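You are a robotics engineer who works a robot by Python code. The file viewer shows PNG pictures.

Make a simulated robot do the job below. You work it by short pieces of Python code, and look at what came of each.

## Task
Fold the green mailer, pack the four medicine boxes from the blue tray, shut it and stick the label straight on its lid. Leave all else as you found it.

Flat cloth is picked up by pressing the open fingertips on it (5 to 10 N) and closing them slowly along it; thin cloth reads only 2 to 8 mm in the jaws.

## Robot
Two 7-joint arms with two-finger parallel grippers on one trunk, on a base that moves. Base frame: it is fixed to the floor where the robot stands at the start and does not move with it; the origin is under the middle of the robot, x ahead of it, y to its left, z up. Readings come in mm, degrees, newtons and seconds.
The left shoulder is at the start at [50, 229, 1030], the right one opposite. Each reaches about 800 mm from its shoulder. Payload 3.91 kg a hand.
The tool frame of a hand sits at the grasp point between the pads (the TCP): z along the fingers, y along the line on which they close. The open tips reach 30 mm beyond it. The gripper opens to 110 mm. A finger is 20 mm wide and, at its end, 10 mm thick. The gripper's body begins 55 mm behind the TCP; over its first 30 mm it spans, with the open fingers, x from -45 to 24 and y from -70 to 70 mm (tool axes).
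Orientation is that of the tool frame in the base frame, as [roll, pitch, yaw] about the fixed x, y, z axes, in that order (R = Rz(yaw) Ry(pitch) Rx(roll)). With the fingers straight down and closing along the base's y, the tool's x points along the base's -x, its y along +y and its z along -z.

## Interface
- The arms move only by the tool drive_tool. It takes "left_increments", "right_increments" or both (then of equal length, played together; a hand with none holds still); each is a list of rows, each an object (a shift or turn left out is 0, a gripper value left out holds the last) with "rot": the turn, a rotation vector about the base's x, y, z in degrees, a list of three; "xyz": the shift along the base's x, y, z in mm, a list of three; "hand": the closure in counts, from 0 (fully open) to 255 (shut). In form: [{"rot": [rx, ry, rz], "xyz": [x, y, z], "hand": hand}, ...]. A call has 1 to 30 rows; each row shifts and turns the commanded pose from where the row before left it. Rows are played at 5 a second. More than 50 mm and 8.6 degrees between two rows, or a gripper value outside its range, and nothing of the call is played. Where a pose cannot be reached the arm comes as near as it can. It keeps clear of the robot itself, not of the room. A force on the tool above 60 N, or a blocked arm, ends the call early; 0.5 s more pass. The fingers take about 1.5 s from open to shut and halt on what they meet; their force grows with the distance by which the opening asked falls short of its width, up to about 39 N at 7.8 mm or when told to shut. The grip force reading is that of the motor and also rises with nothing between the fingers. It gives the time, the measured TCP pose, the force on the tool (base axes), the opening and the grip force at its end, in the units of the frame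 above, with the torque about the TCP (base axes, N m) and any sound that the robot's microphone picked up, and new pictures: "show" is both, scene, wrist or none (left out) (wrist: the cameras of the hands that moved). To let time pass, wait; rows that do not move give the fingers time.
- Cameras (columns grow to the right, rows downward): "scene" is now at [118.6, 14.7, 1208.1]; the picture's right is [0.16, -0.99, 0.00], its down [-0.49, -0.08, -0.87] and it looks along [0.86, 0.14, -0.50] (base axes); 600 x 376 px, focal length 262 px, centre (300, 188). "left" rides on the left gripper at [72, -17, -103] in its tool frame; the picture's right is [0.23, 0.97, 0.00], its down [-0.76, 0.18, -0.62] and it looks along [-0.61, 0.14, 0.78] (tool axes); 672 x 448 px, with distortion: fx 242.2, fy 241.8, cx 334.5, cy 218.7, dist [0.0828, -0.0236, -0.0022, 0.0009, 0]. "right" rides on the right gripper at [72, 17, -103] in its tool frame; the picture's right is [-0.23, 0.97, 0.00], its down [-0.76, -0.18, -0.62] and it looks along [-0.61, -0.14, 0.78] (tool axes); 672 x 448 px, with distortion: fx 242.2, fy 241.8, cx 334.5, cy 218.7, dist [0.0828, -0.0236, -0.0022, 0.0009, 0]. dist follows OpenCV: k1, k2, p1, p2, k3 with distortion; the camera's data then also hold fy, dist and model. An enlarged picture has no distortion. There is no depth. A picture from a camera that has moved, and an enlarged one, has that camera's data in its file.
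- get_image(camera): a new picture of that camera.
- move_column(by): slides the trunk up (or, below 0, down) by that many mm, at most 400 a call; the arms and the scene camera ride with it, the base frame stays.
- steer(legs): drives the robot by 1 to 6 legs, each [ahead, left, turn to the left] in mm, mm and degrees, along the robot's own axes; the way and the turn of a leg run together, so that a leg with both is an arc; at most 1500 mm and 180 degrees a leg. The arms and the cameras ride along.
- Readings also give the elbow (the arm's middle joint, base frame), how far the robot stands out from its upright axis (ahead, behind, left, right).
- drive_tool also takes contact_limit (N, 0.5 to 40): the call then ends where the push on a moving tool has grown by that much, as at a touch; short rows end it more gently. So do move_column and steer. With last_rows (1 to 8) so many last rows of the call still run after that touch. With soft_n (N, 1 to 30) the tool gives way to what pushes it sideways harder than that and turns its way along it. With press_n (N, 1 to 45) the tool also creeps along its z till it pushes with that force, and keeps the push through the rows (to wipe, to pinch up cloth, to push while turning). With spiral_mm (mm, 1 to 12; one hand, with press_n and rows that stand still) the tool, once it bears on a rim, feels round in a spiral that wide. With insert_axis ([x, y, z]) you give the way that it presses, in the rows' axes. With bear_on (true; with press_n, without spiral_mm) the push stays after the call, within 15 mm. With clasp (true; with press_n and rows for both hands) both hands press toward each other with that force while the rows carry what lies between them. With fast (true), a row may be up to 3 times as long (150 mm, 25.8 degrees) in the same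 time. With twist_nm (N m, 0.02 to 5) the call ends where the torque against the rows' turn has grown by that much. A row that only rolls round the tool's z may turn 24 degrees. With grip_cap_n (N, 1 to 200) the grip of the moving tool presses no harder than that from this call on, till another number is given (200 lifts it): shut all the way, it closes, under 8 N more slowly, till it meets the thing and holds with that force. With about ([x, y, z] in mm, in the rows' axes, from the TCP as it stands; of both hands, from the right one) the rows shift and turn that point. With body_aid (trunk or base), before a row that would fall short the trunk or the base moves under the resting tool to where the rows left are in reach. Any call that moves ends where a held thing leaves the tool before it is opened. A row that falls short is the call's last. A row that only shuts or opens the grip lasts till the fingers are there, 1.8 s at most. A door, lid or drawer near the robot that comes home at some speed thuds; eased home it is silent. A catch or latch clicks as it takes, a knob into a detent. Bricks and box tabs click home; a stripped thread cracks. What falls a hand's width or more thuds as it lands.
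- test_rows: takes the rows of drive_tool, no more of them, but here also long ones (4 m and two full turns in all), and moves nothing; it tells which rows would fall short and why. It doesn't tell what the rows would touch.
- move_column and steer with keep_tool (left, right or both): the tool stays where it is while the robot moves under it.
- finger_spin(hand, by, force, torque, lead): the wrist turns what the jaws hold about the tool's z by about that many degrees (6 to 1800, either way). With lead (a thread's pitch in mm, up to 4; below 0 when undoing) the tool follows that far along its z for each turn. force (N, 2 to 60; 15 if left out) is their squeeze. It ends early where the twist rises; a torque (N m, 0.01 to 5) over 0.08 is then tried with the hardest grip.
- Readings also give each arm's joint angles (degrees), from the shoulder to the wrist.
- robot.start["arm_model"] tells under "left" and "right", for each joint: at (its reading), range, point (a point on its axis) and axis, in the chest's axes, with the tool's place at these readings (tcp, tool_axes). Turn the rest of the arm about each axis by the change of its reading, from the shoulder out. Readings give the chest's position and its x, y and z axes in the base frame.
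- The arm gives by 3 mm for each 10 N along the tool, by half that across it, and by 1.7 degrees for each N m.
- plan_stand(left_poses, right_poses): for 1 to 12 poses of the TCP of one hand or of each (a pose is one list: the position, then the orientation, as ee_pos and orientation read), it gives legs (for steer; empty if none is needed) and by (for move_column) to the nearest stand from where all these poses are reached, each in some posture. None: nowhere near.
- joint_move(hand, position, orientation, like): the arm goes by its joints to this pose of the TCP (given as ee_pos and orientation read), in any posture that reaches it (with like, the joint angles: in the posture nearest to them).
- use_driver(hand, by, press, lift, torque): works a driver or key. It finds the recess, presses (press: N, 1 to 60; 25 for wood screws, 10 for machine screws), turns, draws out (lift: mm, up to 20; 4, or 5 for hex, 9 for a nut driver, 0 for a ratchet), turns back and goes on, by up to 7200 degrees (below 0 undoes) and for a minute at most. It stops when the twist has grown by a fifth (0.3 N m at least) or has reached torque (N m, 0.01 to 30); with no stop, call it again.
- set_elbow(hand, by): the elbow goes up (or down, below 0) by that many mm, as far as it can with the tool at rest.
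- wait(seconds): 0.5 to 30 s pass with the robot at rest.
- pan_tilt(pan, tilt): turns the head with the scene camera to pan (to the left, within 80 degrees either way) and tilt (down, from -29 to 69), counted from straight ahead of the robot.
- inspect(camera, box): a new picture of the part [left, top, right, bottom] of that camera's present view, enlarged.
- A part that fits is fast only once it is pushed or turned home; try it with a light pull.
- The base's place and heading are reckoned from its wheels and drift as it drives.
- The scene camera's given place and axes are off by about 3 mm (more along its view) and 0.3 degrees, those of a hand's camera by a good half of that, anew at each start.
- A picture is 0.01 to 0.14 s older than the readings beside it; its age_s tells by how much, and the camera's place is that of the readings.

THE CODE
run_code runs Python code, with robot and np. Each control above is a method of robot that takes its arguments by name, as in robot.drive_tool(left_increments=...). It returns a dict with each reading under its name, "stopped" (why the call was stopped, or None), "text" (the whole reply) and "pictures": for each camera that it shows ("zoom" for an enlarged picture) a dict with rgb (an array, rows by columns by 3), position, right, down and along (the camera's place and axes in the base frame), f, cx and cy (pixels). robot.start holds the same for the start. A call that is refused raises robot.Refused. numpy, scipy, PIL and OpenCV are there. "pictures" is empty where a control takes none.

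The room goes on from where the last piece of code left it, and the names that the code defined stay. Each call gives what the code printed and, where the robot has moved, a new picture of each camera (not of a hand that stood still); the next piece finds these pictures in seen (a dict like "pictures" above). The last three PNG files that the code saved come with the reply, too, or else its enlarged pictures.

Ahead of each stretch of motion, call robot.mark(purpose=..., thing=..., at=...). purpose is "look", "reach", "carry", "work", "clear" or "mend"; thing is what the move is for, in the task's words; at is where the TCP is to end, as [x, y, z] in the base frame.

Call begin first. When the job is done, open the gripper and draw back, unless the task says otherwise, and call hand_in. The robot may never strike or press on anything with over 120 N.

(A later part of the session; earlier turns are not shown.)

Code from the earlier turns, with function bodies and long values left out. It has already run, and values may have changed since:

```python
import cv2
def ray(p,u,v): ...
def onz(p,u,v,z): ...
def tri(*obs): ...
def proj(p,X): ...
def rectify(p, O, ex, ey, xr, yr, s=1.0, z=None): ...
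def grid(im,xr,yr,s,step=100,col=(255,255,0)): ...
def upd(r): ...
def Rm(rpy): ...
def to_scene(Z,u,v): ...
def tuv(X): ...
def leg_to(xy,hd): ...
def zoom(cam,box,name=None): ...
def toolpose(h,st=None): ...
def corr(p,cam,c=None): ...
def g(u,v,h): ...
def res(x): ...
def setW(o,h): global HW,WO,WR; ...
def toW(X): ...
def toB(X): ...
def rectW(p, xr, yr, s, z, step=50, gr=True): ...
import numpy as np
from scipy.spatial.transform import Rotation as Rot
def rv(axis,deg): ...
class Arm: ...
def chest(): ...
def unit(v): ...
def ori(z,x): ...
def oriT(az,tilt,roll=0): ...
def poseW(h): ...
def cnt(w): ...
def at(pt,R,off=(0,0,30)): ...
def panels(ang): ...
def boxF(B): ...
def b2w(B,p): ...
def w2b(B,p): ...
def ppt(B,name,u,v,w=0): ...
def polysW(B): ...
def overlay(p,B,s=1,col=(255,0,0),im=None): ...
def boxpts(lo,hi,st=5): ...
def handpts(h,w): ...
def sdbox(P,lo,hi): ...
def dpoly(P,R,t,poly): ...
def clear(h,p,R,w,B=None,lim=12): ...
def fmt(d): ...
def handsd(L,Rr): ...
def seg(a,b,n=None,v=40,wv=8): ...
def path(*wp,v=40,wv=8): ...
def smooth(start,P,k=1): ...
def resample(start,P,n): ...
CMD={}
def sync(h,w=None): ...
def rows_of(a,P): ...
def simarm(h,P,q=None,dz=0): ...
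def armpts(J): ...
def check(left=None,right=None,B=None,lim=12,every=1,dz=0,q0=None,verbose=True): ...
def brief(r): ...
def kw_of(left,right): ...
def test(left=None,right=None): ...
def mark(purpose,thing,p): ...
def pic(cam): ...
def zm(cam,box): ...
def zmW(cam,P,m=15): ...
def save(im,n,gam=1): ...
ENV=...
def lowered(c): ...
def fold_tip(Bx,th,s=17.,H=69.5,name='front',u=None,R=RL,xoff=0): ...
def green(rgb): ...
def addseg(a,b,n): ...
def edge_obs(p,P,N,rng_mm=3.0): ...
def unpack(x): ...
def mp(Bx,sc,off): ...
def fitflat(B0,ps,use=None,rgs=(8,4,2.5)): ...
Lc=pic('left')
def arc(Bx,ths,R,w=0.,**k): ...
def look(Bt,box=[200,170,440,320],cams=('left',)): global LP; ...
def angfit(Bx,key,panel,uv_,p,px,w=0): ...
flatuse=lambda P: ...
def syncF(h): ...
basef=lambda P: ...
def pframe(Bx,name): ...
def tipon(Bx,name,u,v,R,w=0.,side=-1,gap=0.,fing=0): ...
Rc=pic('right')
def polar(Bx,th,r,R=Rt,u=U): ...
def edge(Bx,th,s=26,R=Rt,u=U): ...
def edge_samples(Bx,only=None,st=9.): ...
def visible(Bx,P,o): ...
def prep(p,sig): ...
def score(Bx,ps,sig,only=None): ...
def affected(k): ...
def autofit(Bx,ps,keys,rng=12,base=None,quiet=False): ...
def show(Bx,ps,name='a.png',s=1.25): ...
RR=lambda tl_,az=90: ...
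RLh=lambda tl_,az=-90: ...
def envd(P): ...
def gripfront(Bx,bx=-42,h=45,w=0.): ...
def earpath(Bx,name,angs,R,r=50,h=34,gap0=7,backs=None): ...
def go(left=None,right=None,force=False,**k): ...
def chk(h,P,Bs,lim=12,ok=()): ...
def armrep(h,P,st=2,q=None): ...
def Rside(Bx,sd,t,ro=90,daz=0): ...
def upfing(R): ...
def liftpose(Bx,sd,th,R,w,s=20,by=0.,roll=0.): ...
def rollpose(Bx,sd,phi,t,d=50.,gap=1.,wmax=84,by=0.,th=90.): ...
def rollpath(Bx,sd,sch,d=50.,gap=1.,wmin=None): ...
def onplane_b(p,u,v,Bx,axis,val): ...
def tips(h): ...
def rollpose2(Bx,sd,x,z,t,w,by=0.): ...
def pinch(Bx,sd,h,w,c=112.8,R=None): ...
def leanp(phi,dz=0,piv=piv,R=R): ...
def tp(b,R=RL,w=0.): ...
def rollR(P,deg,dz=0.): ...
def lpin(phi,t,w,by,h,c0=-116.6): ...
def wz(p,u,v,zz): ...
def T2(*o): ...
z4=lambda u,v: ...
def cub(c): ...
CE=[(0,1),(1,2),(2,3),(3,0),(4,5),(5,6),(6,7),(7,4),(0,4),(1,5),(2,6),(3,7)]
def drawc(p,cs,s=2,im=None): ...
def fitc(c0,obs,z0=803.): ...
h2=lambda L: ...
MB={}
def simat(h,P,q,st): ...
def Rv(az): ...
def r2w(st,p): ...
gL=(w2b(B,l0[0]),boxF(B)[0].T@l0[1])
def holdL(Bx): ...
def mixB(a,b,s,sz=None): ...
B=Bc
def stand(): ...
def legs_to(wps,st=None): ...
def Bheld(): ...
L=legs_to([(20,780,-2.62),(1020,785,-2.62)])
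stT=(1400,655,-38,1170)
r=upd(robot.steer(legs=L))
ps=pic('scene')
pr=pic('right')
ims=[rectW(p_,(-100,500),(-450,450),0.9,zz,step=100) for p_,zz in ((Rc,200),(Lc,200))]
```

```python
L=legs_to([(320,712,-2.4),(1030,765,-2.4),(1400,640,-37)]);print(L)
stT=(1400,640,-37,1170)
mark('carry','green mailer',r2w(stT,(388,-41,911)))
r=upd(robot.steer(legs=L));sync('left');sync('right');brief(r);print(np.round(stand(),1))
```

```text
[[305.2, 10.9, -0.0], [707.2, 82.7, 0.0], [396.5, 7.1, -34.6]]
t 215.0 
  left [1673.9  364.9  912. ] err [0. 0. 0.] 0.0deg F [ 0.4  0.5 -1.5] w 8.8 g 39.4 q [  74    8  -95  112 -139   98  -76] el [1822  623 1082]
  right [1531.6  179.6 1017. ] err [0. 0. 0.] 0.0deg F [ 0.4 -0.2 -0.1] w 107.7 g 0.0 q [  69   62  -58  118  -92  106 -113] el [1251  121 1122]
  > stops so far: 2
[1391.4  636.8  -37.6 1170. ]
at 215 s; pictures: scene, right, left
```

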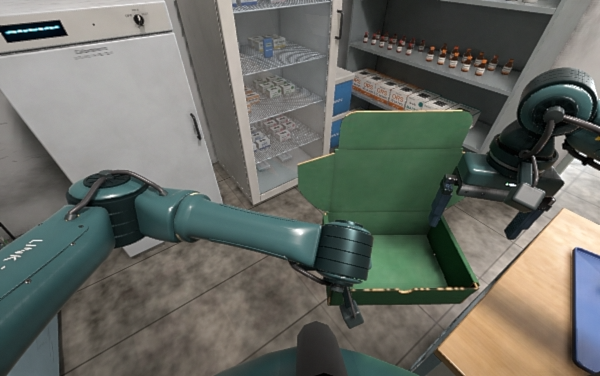

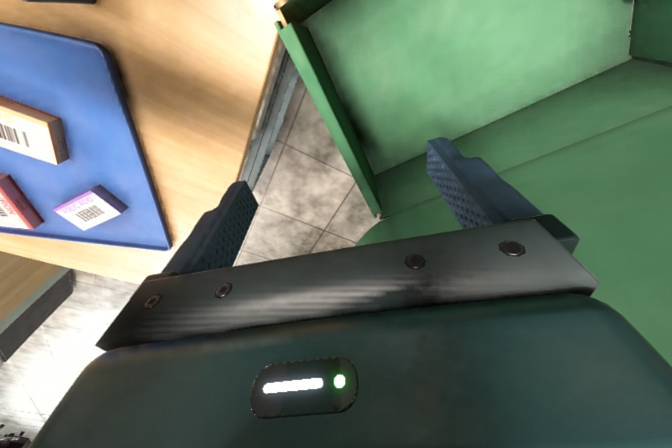

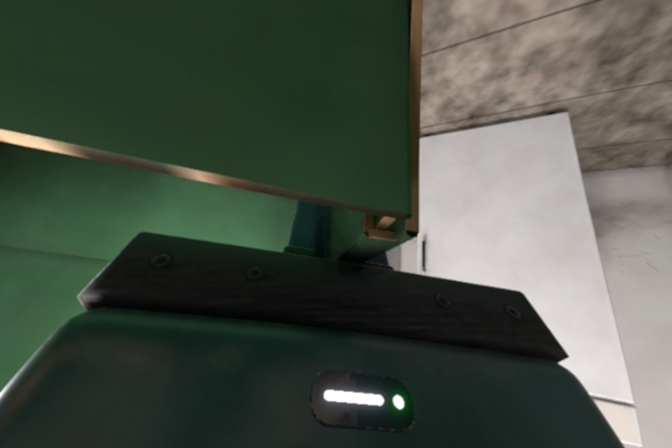

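```python
mark('look','medicine boxes on the blue tray',CMD['right'])
r=upd(robot.pan_tilt(pan=-56,tilt=42))
B=Bheld()
ps=pic('scene');pr=pic('right')
save(np.hstack([drawc(ps,MB.values(),1.6),drawc(pr,MB.values(),1.6)[:602]]),'a.png')
```

```text
at 217 s; pictures: scene
```

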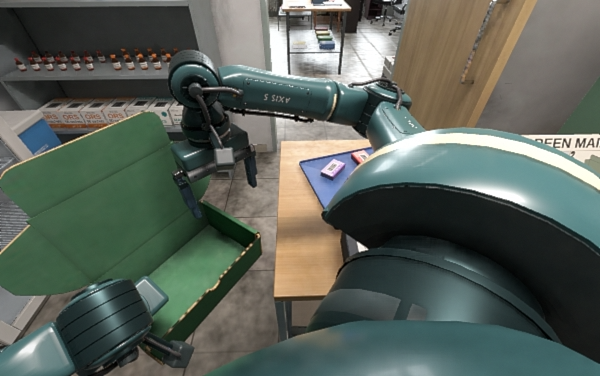

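```python
i1=drawc(ps,MB.values(),1.6);i2=drawc(pr,MB.values(),1.6);print(i1.shape,i2.shape)
save(np.hstack([i1[:600],i2[:600]]),'a1.png')
zr=zm('right',[0,60,224,270]);zs=zm('scene',[270,125,390,200])
save(drawc(zr,MB.values(),1.6),'b1.png');save(drawc(zs,MB.values(),2),'c1.png')
```

```text
(602, 960, 3) (717, 1075, 3)
at 217 s; pictures: b1.png, c1.png
```

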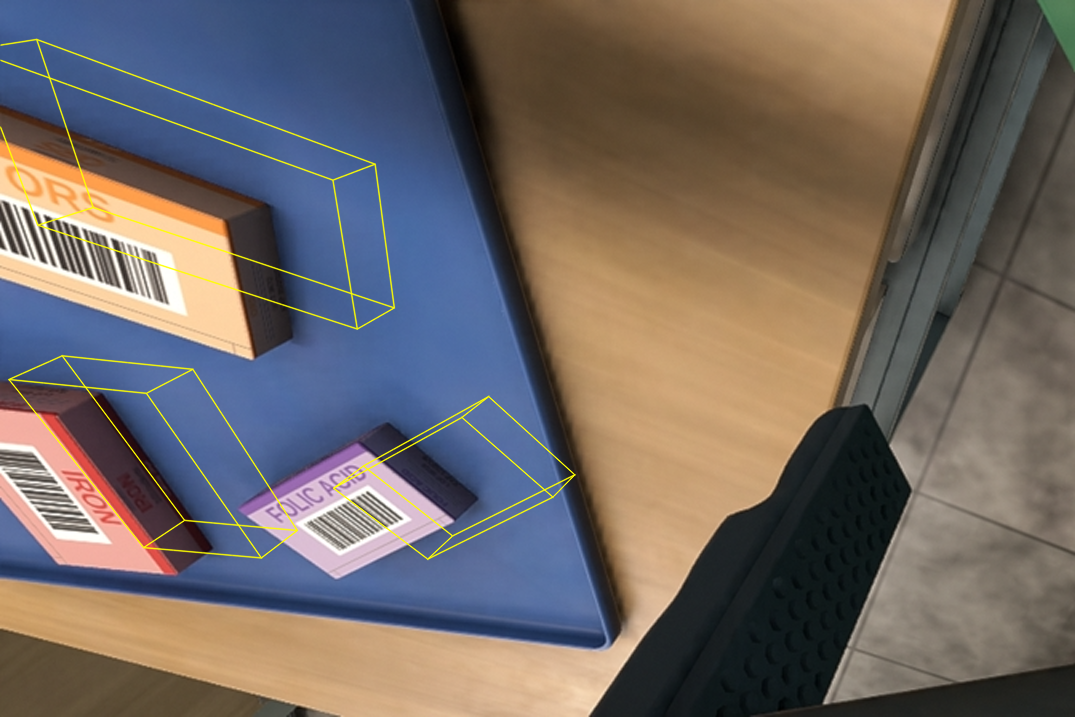

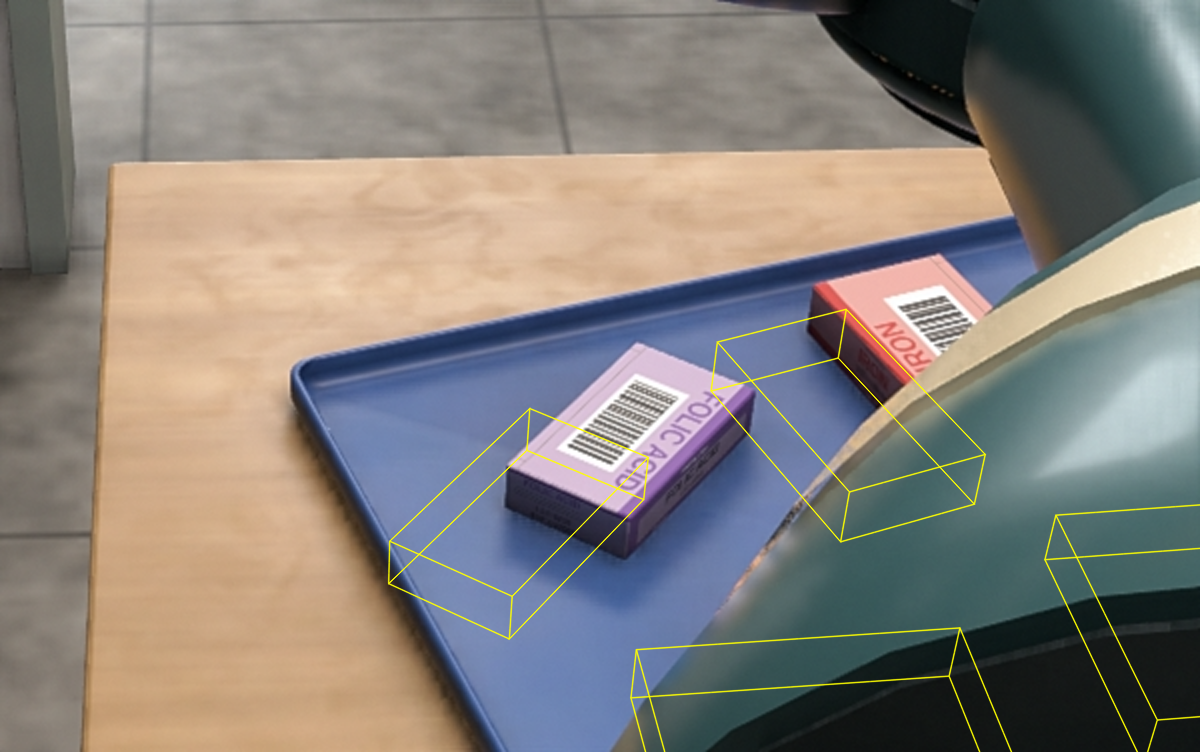

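```python
h16=lambda L:[(u/1.6,v/1.6) for u,v in L]
def sh(c,d): return [c[0]+d[0],c[1]+d[1]]+list(c[2:])
obsP=[(zs,h2([(639,343),(756,387),(626,515),(506,467)]),h2([(504,508),(626,559),(751,428)])),(zr,h16([(240,509),(359,440),(454,524),(337,579)]),h16([(388,422),(480,499)]))]
obsR=[(zs,h2([(813,285),(939,254)]),h2([(807,330)])),(zr,h16([(56,416),(177,574),(60,564)]),h16([(102,393),(213,552)]))]
obsO=[(zr,h16([(226,221),(254,359)]),h16([(272,206),(292,338)]))]
for z0 in (800,803,806):
    print(z0,fitc(sh(MB['purple'],(-43,-42)),obsP,z0),fitc(sh(MB['red'],(-45,-42)),obsR,z0))
print(T2((zs,506/2,467/2),(zr,454/1.6,524/1.6)),T2((zs,504/2,508/2),(zr,480/1.6,499/1.6)),T2((zs,626/2,559/2),(zr,388/1.6,422/1.6)),T2((zs,807/2,330/2),(zr,213/1.6,552/1.6)))
print('tabFR',wz(zs,111/2,164/2,800),'edge',wz(zs,85/2,700/2,800),wz(zs,980/2,148/2,800),'tabFL',wz(ps,275,295,800))
print('orange',[wz(zr,u/1.6,v/1.6,zz).round(1) for u,v,zz in ((272,206,803),(292,338,803),(226,221,822.5),(254,359,822.5))],cub(MB['orange'])[[2,1]].round(1))
```

```text
800 ([np.float64(1270.7), np.float64(-121.2), np.float64(50.8), np.float64(81.0), np.float64(44.4), np.float64(16.9), 800], np.float64(3.3)) ([np.float64(1161.6), np.float64(-158.9), np.float64(-72.7), np.float64(86.4), np.float64(49.0), np.float64(19.0), 800], np.float64(1.8))
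803 ([np.float64(1271.9), np.float64(-118.4), np.float64(50.8), np.float64(80.8), np.float64(44.2), np.float64(16.1), 803], np.float64(2.8)) ([np.float64(1164.0), np.float64(-155.6), np.float64(-73.0), np.float64(85.7), np.float64(48.7), np.float64(18.3), 803], np.float64(1.6))
806 ([np.float64(1273.1), np.float64(-115.5), np.float64(50.8), np.float64(80.7), np.float64(44.0), np.float64(15.2), 806], np.float64(3.0)) ([np.float64(1166.4), np.float64(-152.2), np.float64(-73.4), np.float64(85.0), np.float64(48.4), np.float64(17.6), 806], np.float64(2.0))
(array([1314.1, -102.9,  818.4]), array([0.4, 0.4])) (array([1314. , -102.6,  800.9]), array([0.3, 0.3])) (array([1279.4,  -74.2,  801.5]), array([0.8, 0.8])) (array([1198.6, -191.8,  801.3]), array([0.2, 0.2]))
tabFR [1437.7 -314.9  800. ] edge [1446.8  -24.1  800. ] [1109.5 -304.7  800. ] tabFL [1453.5  278.   800. ]
orange [array([1250.5,   13.4,  803. ]), array([1249.7,  -43.9,  803. ]), array([1251. ,   14.7,  822.5]), array([1251. ,  -42.7,  822.5])] [[1285.3   46.   803. ]
 [1287.3  -11.9  803. ]]
at 217 s; pictures: none, as the robot has not moved
```

```python
def reW(delta,c,t):
    global WH
    c=np.array([c[0],c[1],0.]);t=np.array([t[0],t[1],0.]);h=np.degrees(np.arctan2(WR[1,0],WR[0,0]))
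    o=toB(c-rv([0,0,1],delta)@c+t);ws={k:CMD[k][2] for k in CMD};cb={k:(toB(CMD[k][0]),WR@CMD[k][1]) for k in CMD}
    setW(o[:2],h+delta)
    for k in cb: CMD[k]=(toW(cb[k][0]),WR.T@cb[k][1],ws[k])
    print('W',o[:2].round(1),round(h+delta,2))
reW(-1.6,(1266,-64),(-38.3,-33.2));B=Bheld();print(np.round(stand(),1),{k:round(B[k],1) for k in('x','y','z','yaw')})
for k in MB: MB[k][6]=802.
ENV['disp']=((1208,184,800),(1332,310,872));ENV['label']=((1230,200,868),(1312,345,876));ENV['tray']=((1020,-222,800),(1403,150,801))
PELV=ENV.pop('pelvis')
def Rtl(az,t):
    R=Rv(az);return R@rv([0,1,0],-t)
print(Rtl(90,10)[:,2])
def grasp(n,az,t,w,h=3.5,dz=0.):
    c=MB[n];k=np.round((az-c[2]-90)/180);az=c[2]+90+180*k;R=Rtl(az,t)
    tip=np.array([c[0],c[1],c[6]+h+10*np.sin(np.radians(t))+dz]);off=R[:,2]/(-R[2,2])*(c[6]+c[5]/2-tip[2]+dz);off[2]=0
    return (at(tip+off,R),R,w)
g=grasp('orange',92,6,110);pre=(g[0]+[12,14,105],g[1],110.)
A=seg(CMD['right'],pre,n=11);s_=np.array([.04,.12,.23,.35,.47,.59,.71,.82,.91,.97,1]);a=CMD['right']
def lerp(a,b,s,sz=None,sr=None):
    r_=Rot.from_matrix(b[1]@a[1].T).as_rotvec();p=a[0]+(b[0]-a[0])*s
    if sz is not None: p[2]=a[0][2]+(b[0][2]-a[0][2])*sz
    return (p,Rot.from_rotvec(r_*(s if sr is None else sr)).as_matrix()@a[1],a[2]+(b[2]-a[2])*s)
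A=[lerp(a,pre,s,sz=s**2.2) for s in s_]
print([round(np.linalg.norm(q[0]-p[0])) for p,q in zip([a]+A,A)])
chk('right',A,B,lim=25);armrep('right',A+[g],3);test(right=A+[g])
```

```text
W [ 441.5 -472.8] 46.6
[1410.1  672.3  -36.  1171.1] {'x': np.float64(1628.9), 'y': np.float64(322.2), 'z': np.float64(876.0), 'yaw': np.float64(234.4)}
[-0.  -0.2 -1. ]
[15, 29, 40, 44, 44, 45, 45, 42, 35, 24, 12]
0 [  68   65  -57  120  -91  105 -113] [1265.  154. 1127.]  
3 [  58   89  -52  123  -89   95 -119] [1154.  193. 1170.]  
6 [  53  110  -63  116  -86   75 -130] [1088.  255. 1232.]  
9 [  52  114  -74  104  -84   64 -137] [1078.  271. 1243.]  
11 [  49  104  -88   92  -85   47 -140] [1103.  235. 1208.]  
every row is in reach
at 217 s; pictures: scene
```

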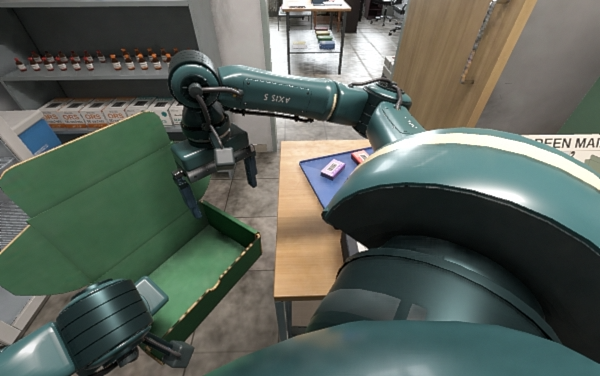

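```python
mark('reach','orange medicine box',g)
r=go(right=A)
pr=pic('right');save(drawc(pr,MB.values(),2),'a.png')
```

```text
t 219.4 
  left [1697.5  410.5  912.1] err [-1.6  0.1  0.1] 0.3deg F [-0.6  1.1 -0.6] w 8.8 g 39.2 q [  74    8  -95  112 -139   98  -76] el [1840  673 1083]
  right [1252.7   30.9  941.6] err [ 2.  -1.1  0.2] 0.4deg F [0.2 0.6 0.3] w 107.7 g 0.1 q [  56  113  -77  102  -85   65 -138] el [1079  271 1232]
  > stops so far: 2
at 219 s; pictures: scene, right, a.png
```

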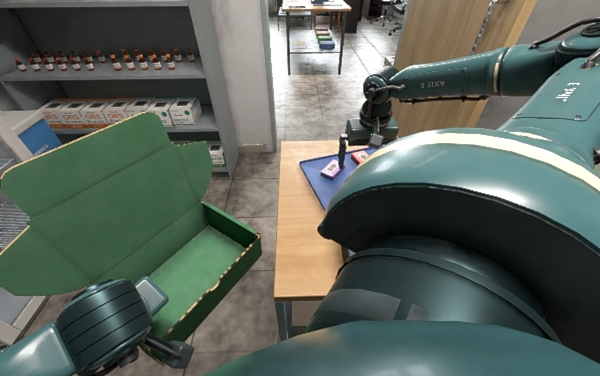

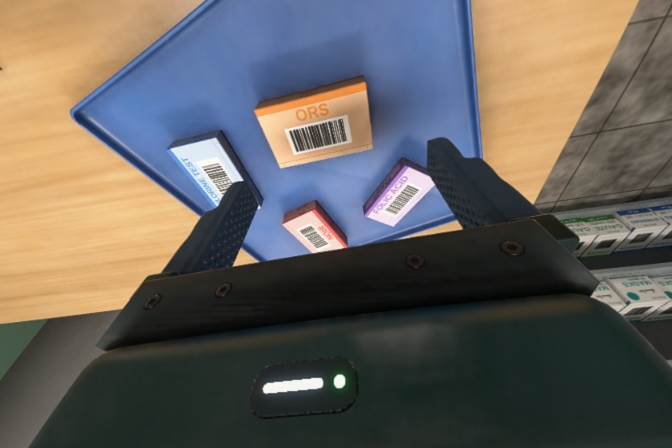

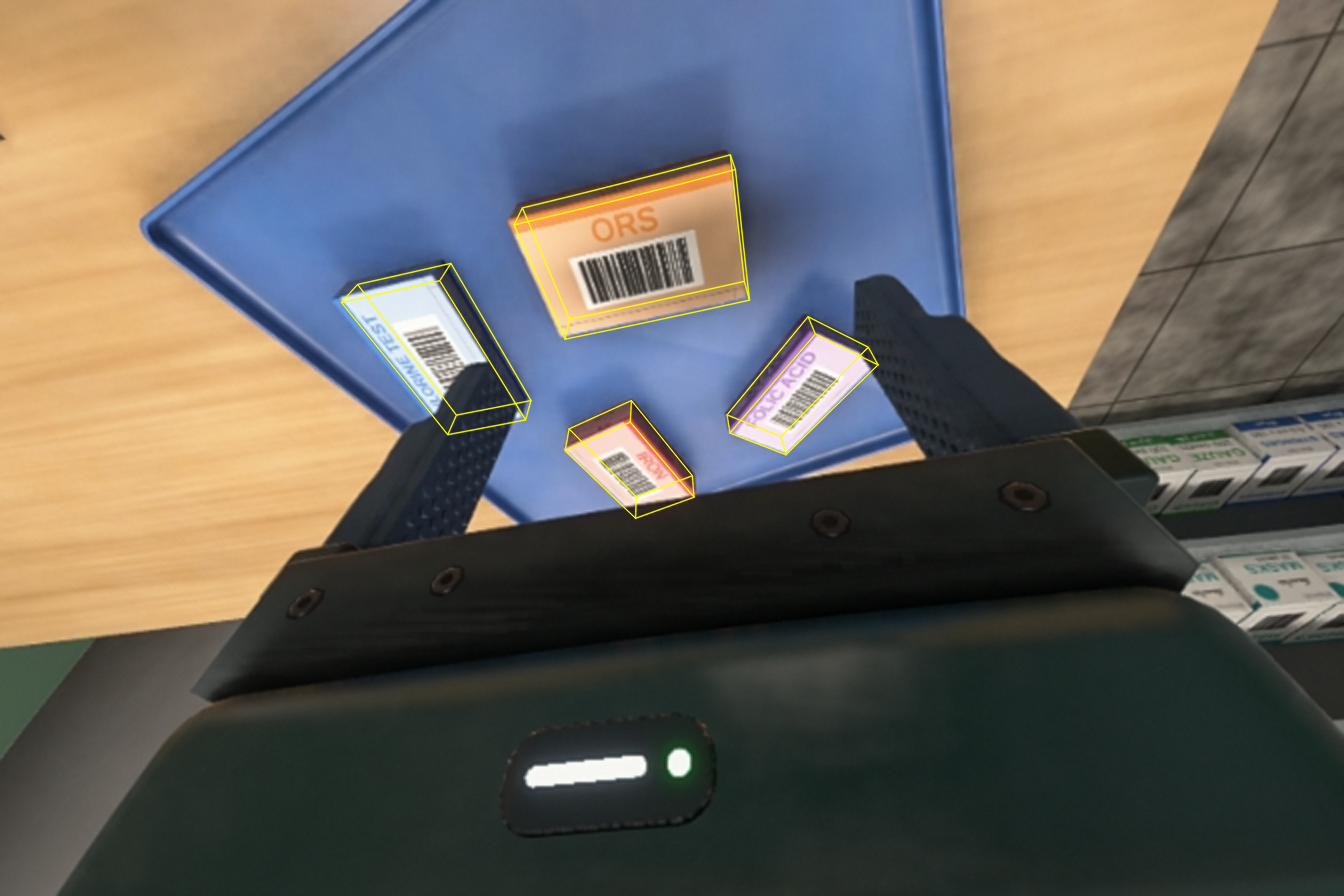

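```python
za=zm('right',[150,60,440,262]);save(drawc(za,MB.values(),2.4),'a.png')
for u,v in ((0,578),(300,610),(560,644)): print('rim top',wz(zr,u/1.6,v/1.6,815).round(1),wz(zr,u/1.6,v/1.6,811).round(1))
for u,v in ((320,358),(700,275),(1000,219)): print('rim top S',wz(zs,u/2,v/2,815).round(1),wz(zs,u/2,v/2,811).round(1))
for u,v in ((320,390),(700,304),(1000,248)): print('rim foot S',wz(zs,u/2,v/2,802).round(1))
print(cub(MB['red']).round(1)[:4])
pm=zmW('scene',np.vstack(list(polysW(B).values())),m=4);show(B,[pm],'b.png',2)
```

```text
rim top [1160.7 -205.3  815. ] [1155.8 -211.7  811. ]
rim top [1283.6 -165.3  815. ] [1280.4 -171.1  811. ]
rim top [1397.2 -133.2  815. ] [1395.4 -138.6  811. ]
rim top S [1408.6 -130.4  815. ] [1408.4 -135.9  811. ]
rim top S [1275.9 -173.7  815. ] [1274.7 -179.4  811. ]
rim top S [1164.8 -204.2  815. ] [1162.7 -210.2  811. ]
rim foot S [1408.6 -130.1  802. ]
rim foot S [1274.4 -174.8  802. ]
rim foot S [1162.3 -205.2  802. ]
[[1165.2  -93.1  802. ]
 [1192.  -172.6  802. ]
 [1238.2 -157.1  802. ]
 [1211.4  -77.6  802. ]]
at 219 s; pictures: a.png, b.png
```

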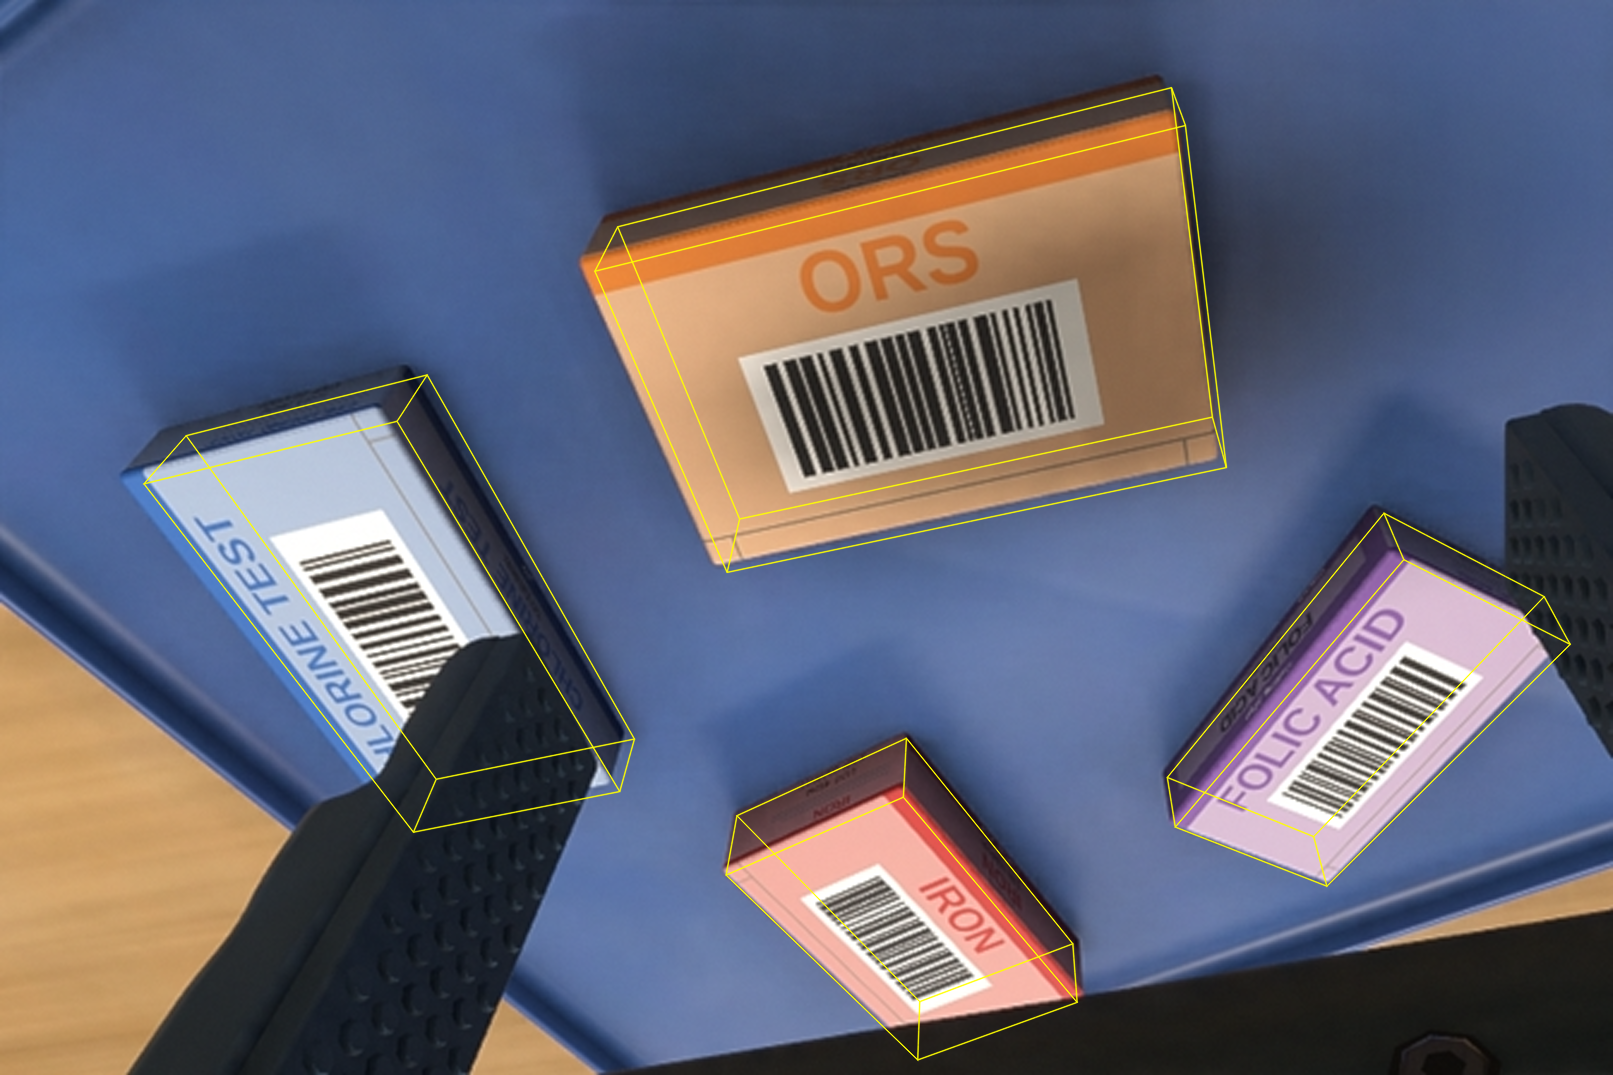

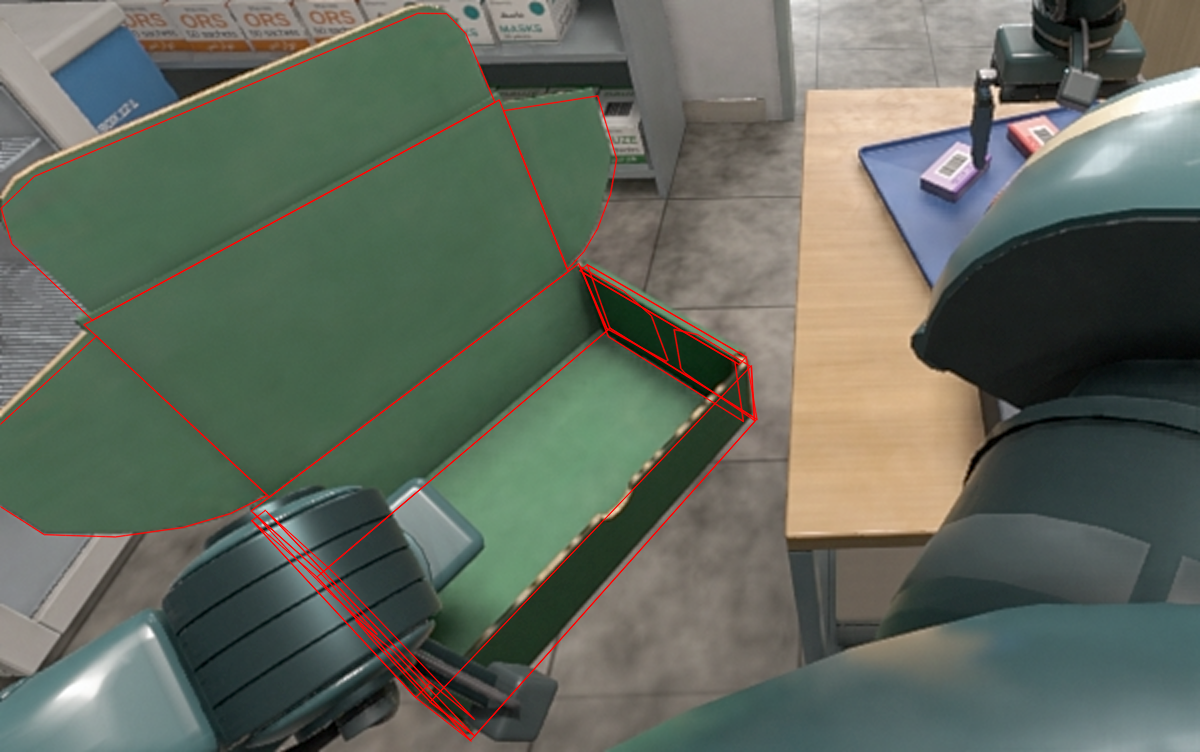

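```python
h24=lambda L:[(u/2.4,v/2.4) for u,v in L]
MB['orange'],e=fitc(MB['orange'],[(za,h24([(580,260),(1175,110),(1219,460),(716,566)]),h24([(603,215),(1160,74)])),(zr,h16([(226,221),(254,359)]),h16([(272,206),(292,338)]))],802.);print(np.array(MB['orange']),e)
MB['blue'],e=fitc(MB['blue'],[(za,h24([(121,474),(378,405),(612,787)]),h24([(163,425),(408,365),(626,738)]))],802.);print(np.array(MB['blue']),e)
MB['red'],e=fitc(MB['red'],[(za,h24([(724,870),(903,787),(1083,994)]),h24([(737,815),(907,735),(1079,942)]))]+obsR,802.);print(np.array(MB['red']),e)
MB['purple'],e=fitc(MB['purple'],[(za,h24([(1397,550),(1175,822),(1325,882)]),h24([(1377,504),(1167,774)]))]+obsP,802.);print(np.array(MB['purple']),e)
def placeP(Bx,g,n,bx,by,h0,w=0.):
    c=MB[n];azb=np.degrees(np.arctan2(g[1][1,0],g[1][0,0]));Q=rv([0,0,1],(Bx['yaw']-90)-azb)
    return (b2w(Bx,[bx,by,h0])+Q@(g[0]-[c[0],c[1],c[6]]),Q@g[1],w)
def ease(n,a=0.25,b=0.25):
    t=(np.arange(n)+.5)/n;v=np.minimum(1,np.minimum(t/a if a else 9,(1-t)/b if b else 9))*0.85+0.15;return np.cumsum(v)/v.sum()
def flow(wps,v=46,wv=8.2,a=.2,b=.25,sm=14,nmin=2):
    """smooth path through way poses with eased speed"""
    D=[wps[0]]+path(*wps,v=6,wv=1.2)
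    D=[D[0]]+smooth(D[0],D[1:],k=sm)
    d=np.array([max(np.linalg.norm(q[0]-p[0])/v,np.degrees(np.linalg.norm(Rot.from_matrix(q[1]@p[1].T).as_rotvec()))/wv,1e-6) for p,q in zip(D[:-1],D[1:])]);S=np.r_[0,np.cumsum(d)]
    n=max(nmin,int(np.ceil(S[-1])))
    while np.diff(np.r_[0,ease(n,a,b)]).max()*S[-1]>1: n+=1
    o=[]
    for s in ease(n,a,b)*S[-1]:
        i=min(np.searchsorted(S,s,side='right')-1,len(d)-1);o.append(lerp(D[i],D[i+1],min(1,(s-S[i])/d[i])))
    return o
def up(P,dz,w=None): return (P[0]+[0,0,dz],P[1],P[2] if w is None else w)
def carry(g,pl,zt):
    a=up(g,45,0.);b=up(pl,zt-pl[0][2],0.);c_=up(pl,25,0.)
    m1=lerp(a,b,0.10,sz=0.45,sr=0.08);m2=lerp(a,b,0.55,sz=1.05,sr=0.6)
    return [up(g,0,0.),a,m1,m2,b,c_,pl]
def heldclear(P,g,n,Bx):
    c=MB[n];V=cub(c);V=np.vstack([np.linspace(V[i],V[j],8) for i,j in CE]);Vt=(V-g[0])@g[1];o=[]
    for i,(p,R,w) in enumerate(P):
        Q=Vt@R.T+p;d={k:dpoly(w2b(Bx,Q),Rp,tp_,poly).min() for k,((Rp,tp_),poly) in panels(Bx).items()};d.update({k:v for k,v in envd(Q).items() if k not in('table','tray')})
        d={k:v for k,v in d.items() if v<14}
        if d: print(' held',i,fmt(d))
B=Bheld();print(round(B['z'],1))
g=grasp('orange',92,6,110);pl=placeP(B,g,'orange',35,-33,2.5)
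Ain=flow([CMD['right'],up(g,45),g],a=.1,b=.5,v=36)
Cp=flow(carry(g,pl,B['z']+72+33+22))
chk('right',[(p,R,95) for p,R,w in Cp],B,lim=12);heldclear(Cp,g,'orange',B);armrep('right',Ain+Cp,4);print(len(Ain),len(Cp));test(right=Ain+Cp)
```

```text
[1237.3   17.     1.8   95.8   58.5   18.4  802. ] 2.6
[1120.6  -19.8   92.9   91.9   51.    17.   802. ] 0.8
[1202.6 -125.4  -70.8   85.7   49.6   18.2  802. ] 1.5
[1310.9  -83.3   52.1   80.3   44.1   17.1  802. ] 3.1
876.1
13 [1580.  314.  973.] hands=20
14 [1580.  314.  944.] f-:innerR=10 f-:spineR=11 hands=20
15 [1580.  314.  924.] f-:innerR=10 f-:spineR=11 hands=20
16 [1580.  314.  913.] f+:base=6 f-:base=6 f-:innerR=10 f-:spineR=11 hands=20
 held 15 base=14 front=14
 held 16 base=3 front=13
0 [  55  111  -82   99  -85   59 -139] [1081.  263. 1228.]  
4 [  53  106  -90   94  -86   50 -140] [1096.  242. 1210.]  
8 [  57  114  -74  115  -89   67 -134] [1075.  272. 1235.]  
12 [  60   98  -56  134  -89   87 -123] [1121.  218. 1195.]  
16 [  67   57  -60  134  -98  104 -106] [1311.  153. 1109.]  
20 [  55   54  -67  131 -115   96 -109] [1312.  166. 1065.]  
4 17
every row is in reach
at 219 s; pictures: scene
```

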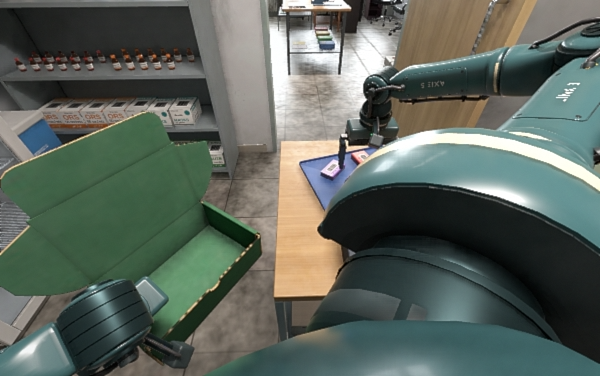

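```python
def pick(n,Ain,g):
    mark('reach',n+' medicine box',g)
    r=go(right=Ain+[up(g,0,0.)],grip_cap_n=13)
    ok=abs(r['right_opening']-(MB[n][3]-1))<5 and r['right_gripper_force']>6
    print('grip ok' if ok else 'GRIP?');return ok
pl=placeP(B,g,'orange',35,-32,1.0);Cp=flow(carry(g,pl,B['z']+72+33+22))
if pick('orange',Ain,g):
    mark('carry','orange medicine box',pl)
    r=go(right=Cp)
    pm=zmW('scene',b2w(B,[[-115,-75,0],[115,75,0],[115,-75,70],[-115,75,70],[40,0,150]]),m=4);show(B,[pm,pic('right')],'b.png',1.4)
```

```text
t 222.3 
  left [1697.5  410.4  912.1] err [-1.7  0.   0.1] 0.3deg F [ 0.5  0.1 -1.3] w 8.8 g 39.0 q [  74    8  -95  112 -139   98  -76] el [1840  673 1083]
  right [1239.    20.2  836.8] err [1.8 0.6 0.4] 0.1deg F [-0.4  0.3 -0.3] w 94.9 g 10.9 q [  53  104  -91   93  -86   48 -139] el [1101  239 1207]
  > stops so far: 2
grip ok
t 226.1 
  left [1697.6  410.4  912. ] err [-1.6  0.   0. ] 0.3deg F [-0.4 -0.5 -1.7] w 8.8 g 38.8 q [  74    8  -95  112 -139   98  -76] el [1838  672 1083]
  right [1580.3  312.4  909.7] err [-0.4 -1.3 -1.7] 0.2deg F [-0.   0.9 -0.9] w 94.9 g 10.9 q [  60   55  -72  131 -113   94 -108] el [1309  158 1078]
  > stops so far: 2
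at 226 s; pictures: scene, right, b.png
```

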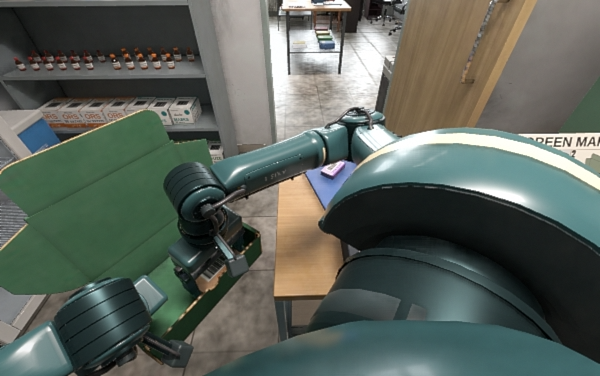

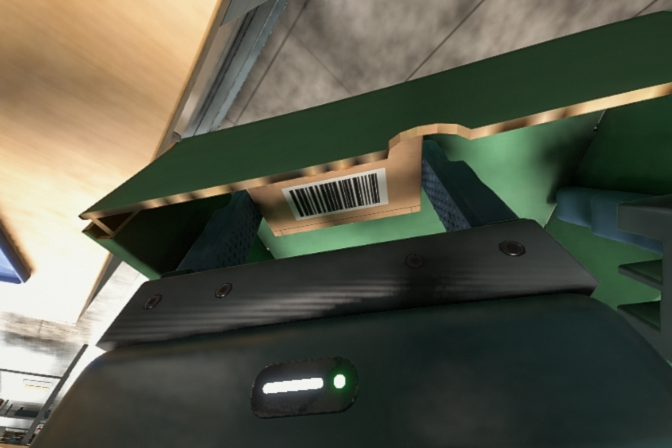

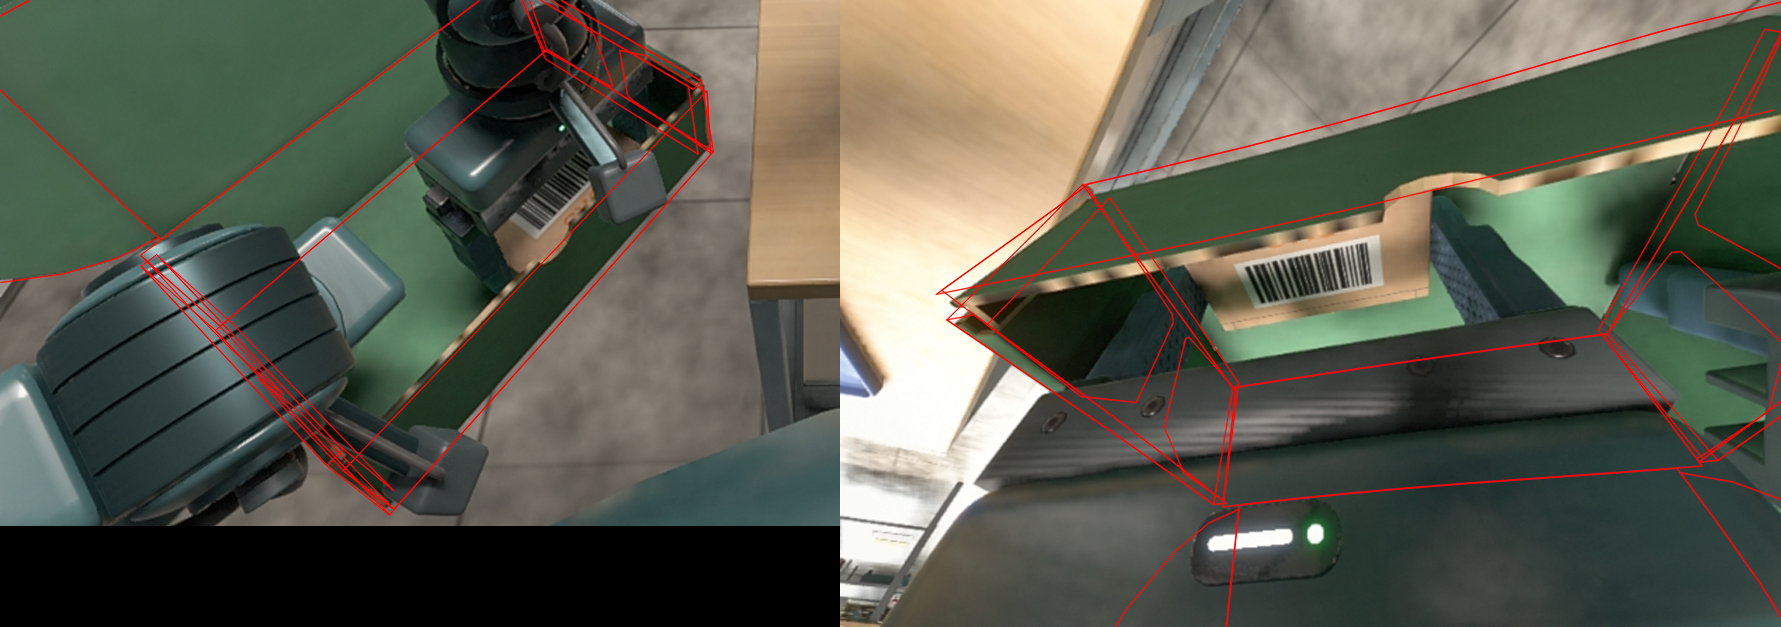

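```python
def back(pl,g,w0,zt):
    a=up(pl,0,w0);b=up(pl,zt-pl[0][2],w0);c_=up(g,50)
    m1=lerp(b,c_,0.42,sz=0.,sr=0.4);m2=lerp(b,c_,0.9,sz=0.55,sr=0.92)
    return [a,up(pl,30,w0),b,m1,m2,c_,g]
ZT=B['z']+72+33+20
def plan(n,az,t,w,bx,by,h0,w0):
    g=grasp(n,az,t,w);cur=CMD['right'];A=[up(cur,0,w0)]+flow(back(cur,g,w0,ZT),b=.3)
    pl=placeP(B,g,n,bx,by,h0);Cp=flow(carry(g,pl,ZT+2))
    print('in',len(A));chk('right',A,B,lim=10);q=armrep('right',A,5)
    print('carry',len(Cp));chk('right',[(p,R,MB[n][3]) for p,R,w in Cp],B,lim=10);heldclear(Cp,g,n,B);armrep('right',Cp,5,q)
    test(right=A[:30]);return g,A,pl,Cp
g,A,pl,Cp=plan('blue',3,10,108,35,30,0.5,103)
```

```text
in 27
0 [1581.  314.  911.] f+:base=4 f-:base=4 f-:innerR=6 f-:spineR=7 hands=17
1 [1581.  314.  922.] f-:innerR=6 f-:spineR=7 hands=17
2 [1581.  314.  940.] f-:innerR=6 f-:spineR=7 hands=18
3 [1581.  314.  965.] f-:innerR=10 hands=18
4 [1575.  310.  996.] hands=25
26 [1125.  -20.  837.] f+:tray=5 f-:tray=5 f+:table=6 f-:table=6
0 [  61   55  -72  131 -113   94 -108] [1313.  162. 1078.]  
5 [  73   62  -66  135  -95  101 -101] [1287.  152. 1129.]  
10 [ 68  99 -64 137 -92  91 -93] [1116.  223. 1187.]  
15 [ 65 115 -75 121 -94  80 -83] [1065.  285. 1221.]  
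20 [ 63 113 -84  93 -90  75 -71] [1070.  276. 1216.]  
25 [ 62 102 -99  71 -81  61 -71] [1102.  235. 1186.]  
26 [  62  101 -101   70  -80   59  -71] [1106.  232. 1183.]  
carry 25
20 [1628.  278.  989.] hands=24
21 [1630.  279.  960.] hands=20
22 [1630.  279.  938.] hands=20
23 [1630.  279.  921.] hands=20
24 [1630.  279.  911.] f+:base=4 f-:base=4 hands=20
 held 23 base=11
 held 24 base=0
0 [ 62 102 -99  71 -82  61 -71] [1102.  235. 1187.]  
5 [ 64 114 -81 100 -92  76 -72] [1069.  278. 1216.]  
10 [ 66 110 -71 123 -95  84 -86] [1079.  264. 1209.]  
15 [ 69  85 -62 132 -97  95 -97] [1173.  184. 1160.]  
20 [  73   51  -69  123 -104   99 -113] [1344.  154. 1114.]  
24 [  64   51  -73  121 -115   91 -114] [1335.  162. 1080.]  
every row is in reach
at 226 s; pictures: scene
```

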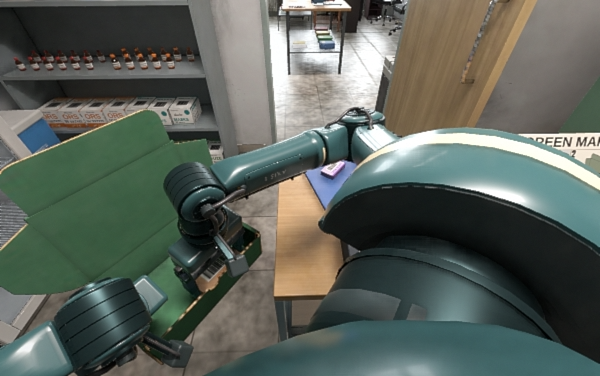

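```python
def cycle(n,g,A,pl,Cp,prev):
    mark('clear',prev+' medicine box',A[4]);go(right=A[:1],quiet=True)
    if pick(n,A[1:],g):
        mark('carry',n+' medicine box',pl)
        r=go(right=Cp)
        pm=zmW('scene',b2w(B,[[-115,-75,0],[115,75,0],[115,-75,70],[-115,75,70],[40,0,150]]),m=4);show(B,[pm,pic('right')],'b.png',1.4)
cycle('blue',g,A,pl,Cp,'orange')
```

```text
t 234.1 
  left [1697.3  410.8  911.8] err [-1.9  0.4 -0.2] 0.3deg F [-0.4  0.4 -1.7] w 8.8 g 38.5 q [  74    8  -95  112 -139   98  -76] el [1841  671 1082]
  right [1126.6  -18.4  836.3] err [ 1.4  1.1 -0.5] 0.2deg F [-0.5  0.2  0.8] w 88.6 g 10.7 q [ 53 101 -95  70 -78  58 -70] el [1110  226 1190]
  > stops so far: 2
grip ok
t 239.5 
  left [1697.4  410.8  911.6] err [-1.8  0.4 -0.4] 0.3deg F [ 0.7 -0.6 -1.8] w 8.8 g 39.2 q [  74    8  -95  112 -139   98  -76] el [1841  671 1082]
  right [1631.6  278.1  909.8] err [ 2.1 -0.8 -1.5] 0.1deg F [-0.3  0.8  0.6] w 88.6 g 10.7 q [  62   50  -72  120 -116   91 -115] el [1337  161 1073]
  > stops so far: 2
at 239 s; pictures: scene, right, b.png
```

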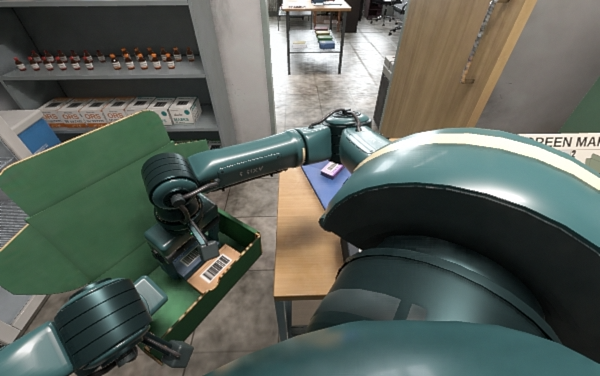

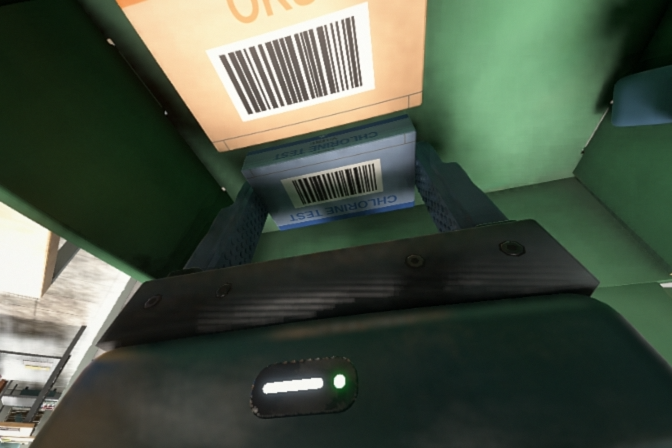

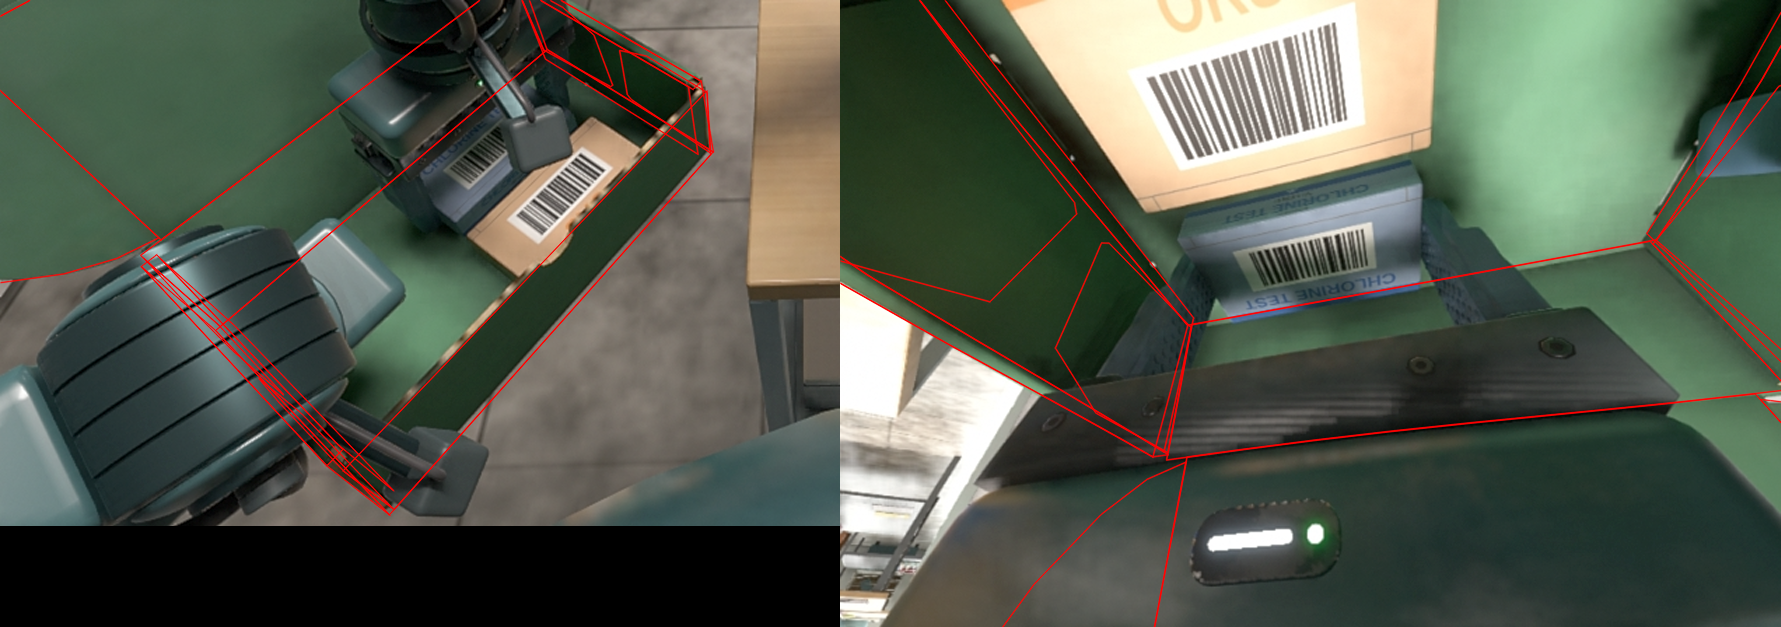

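```python
g,A,pl,Cp=plan('red',19,14,102,35,-30,19.2,98)
```

```text
in 25
0 [1630.  279.  911.] f+:base=4 f-:base=4 f-:innerR=8 f-:spineR=10 hands=20
1 [1630.  279.  922.] f-:innerR=8 f-:spineR=10 hands=20
2 [1630.  279.  941.] f-:innerR=8 f-:spineR=10 hands=20
3 [1629.  279.  967.] hands=20
24 [1209. -123.  837.] f+:tray=4 f-:tray=4 f+:table=6 f-:table=6
0 [  62   51  -72  121 -116   91 -115] [1335.  163. 1076.]  
5 [  73   59  -66  125 -102  100 -109] [1304.  152. 1124.]  
10 [  68   88  -63  120 -100   93 -100] [1159.  192. 1166.]  
15 [  63   96  -69   97 -101   85  -89] [1126.  215. 1182.]  
20 [ 59  85 -73  54 -98  78 -87] [1172.  185. 1149.]  
24 [ 54  76 -75  38 -93  70 -91] [1206.  173. 1117.]  
carry 23
19 [1579.  314.  980.] hands=22
20 [1579.  315.  957.] hands=20
21 [1579.  315.  940.] hands=20
22 [1579.  315.  930.] hands=20
0 [ 55  77 -75  40 -94  71 -90] [1201.  174. 1122.]  
5 [  61   97  -72   85 -100   81  -86] [1124.  216. 1182.]  
10 [  65  102  -66  119 -100   85  -97] [1106.  233. 1195.]  
15 [  68   82  -61  138 -101   94 -102] [1185.  178. 1154.]  
20 [  65   57  -70  138 -113   96 -104] [1309.  157. 1097.]  
22 [  62   57  -72  137 -119   93 -105] [1304.  160. 1086.]  
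every row is in reach
at 239 s; pictures: scene
```

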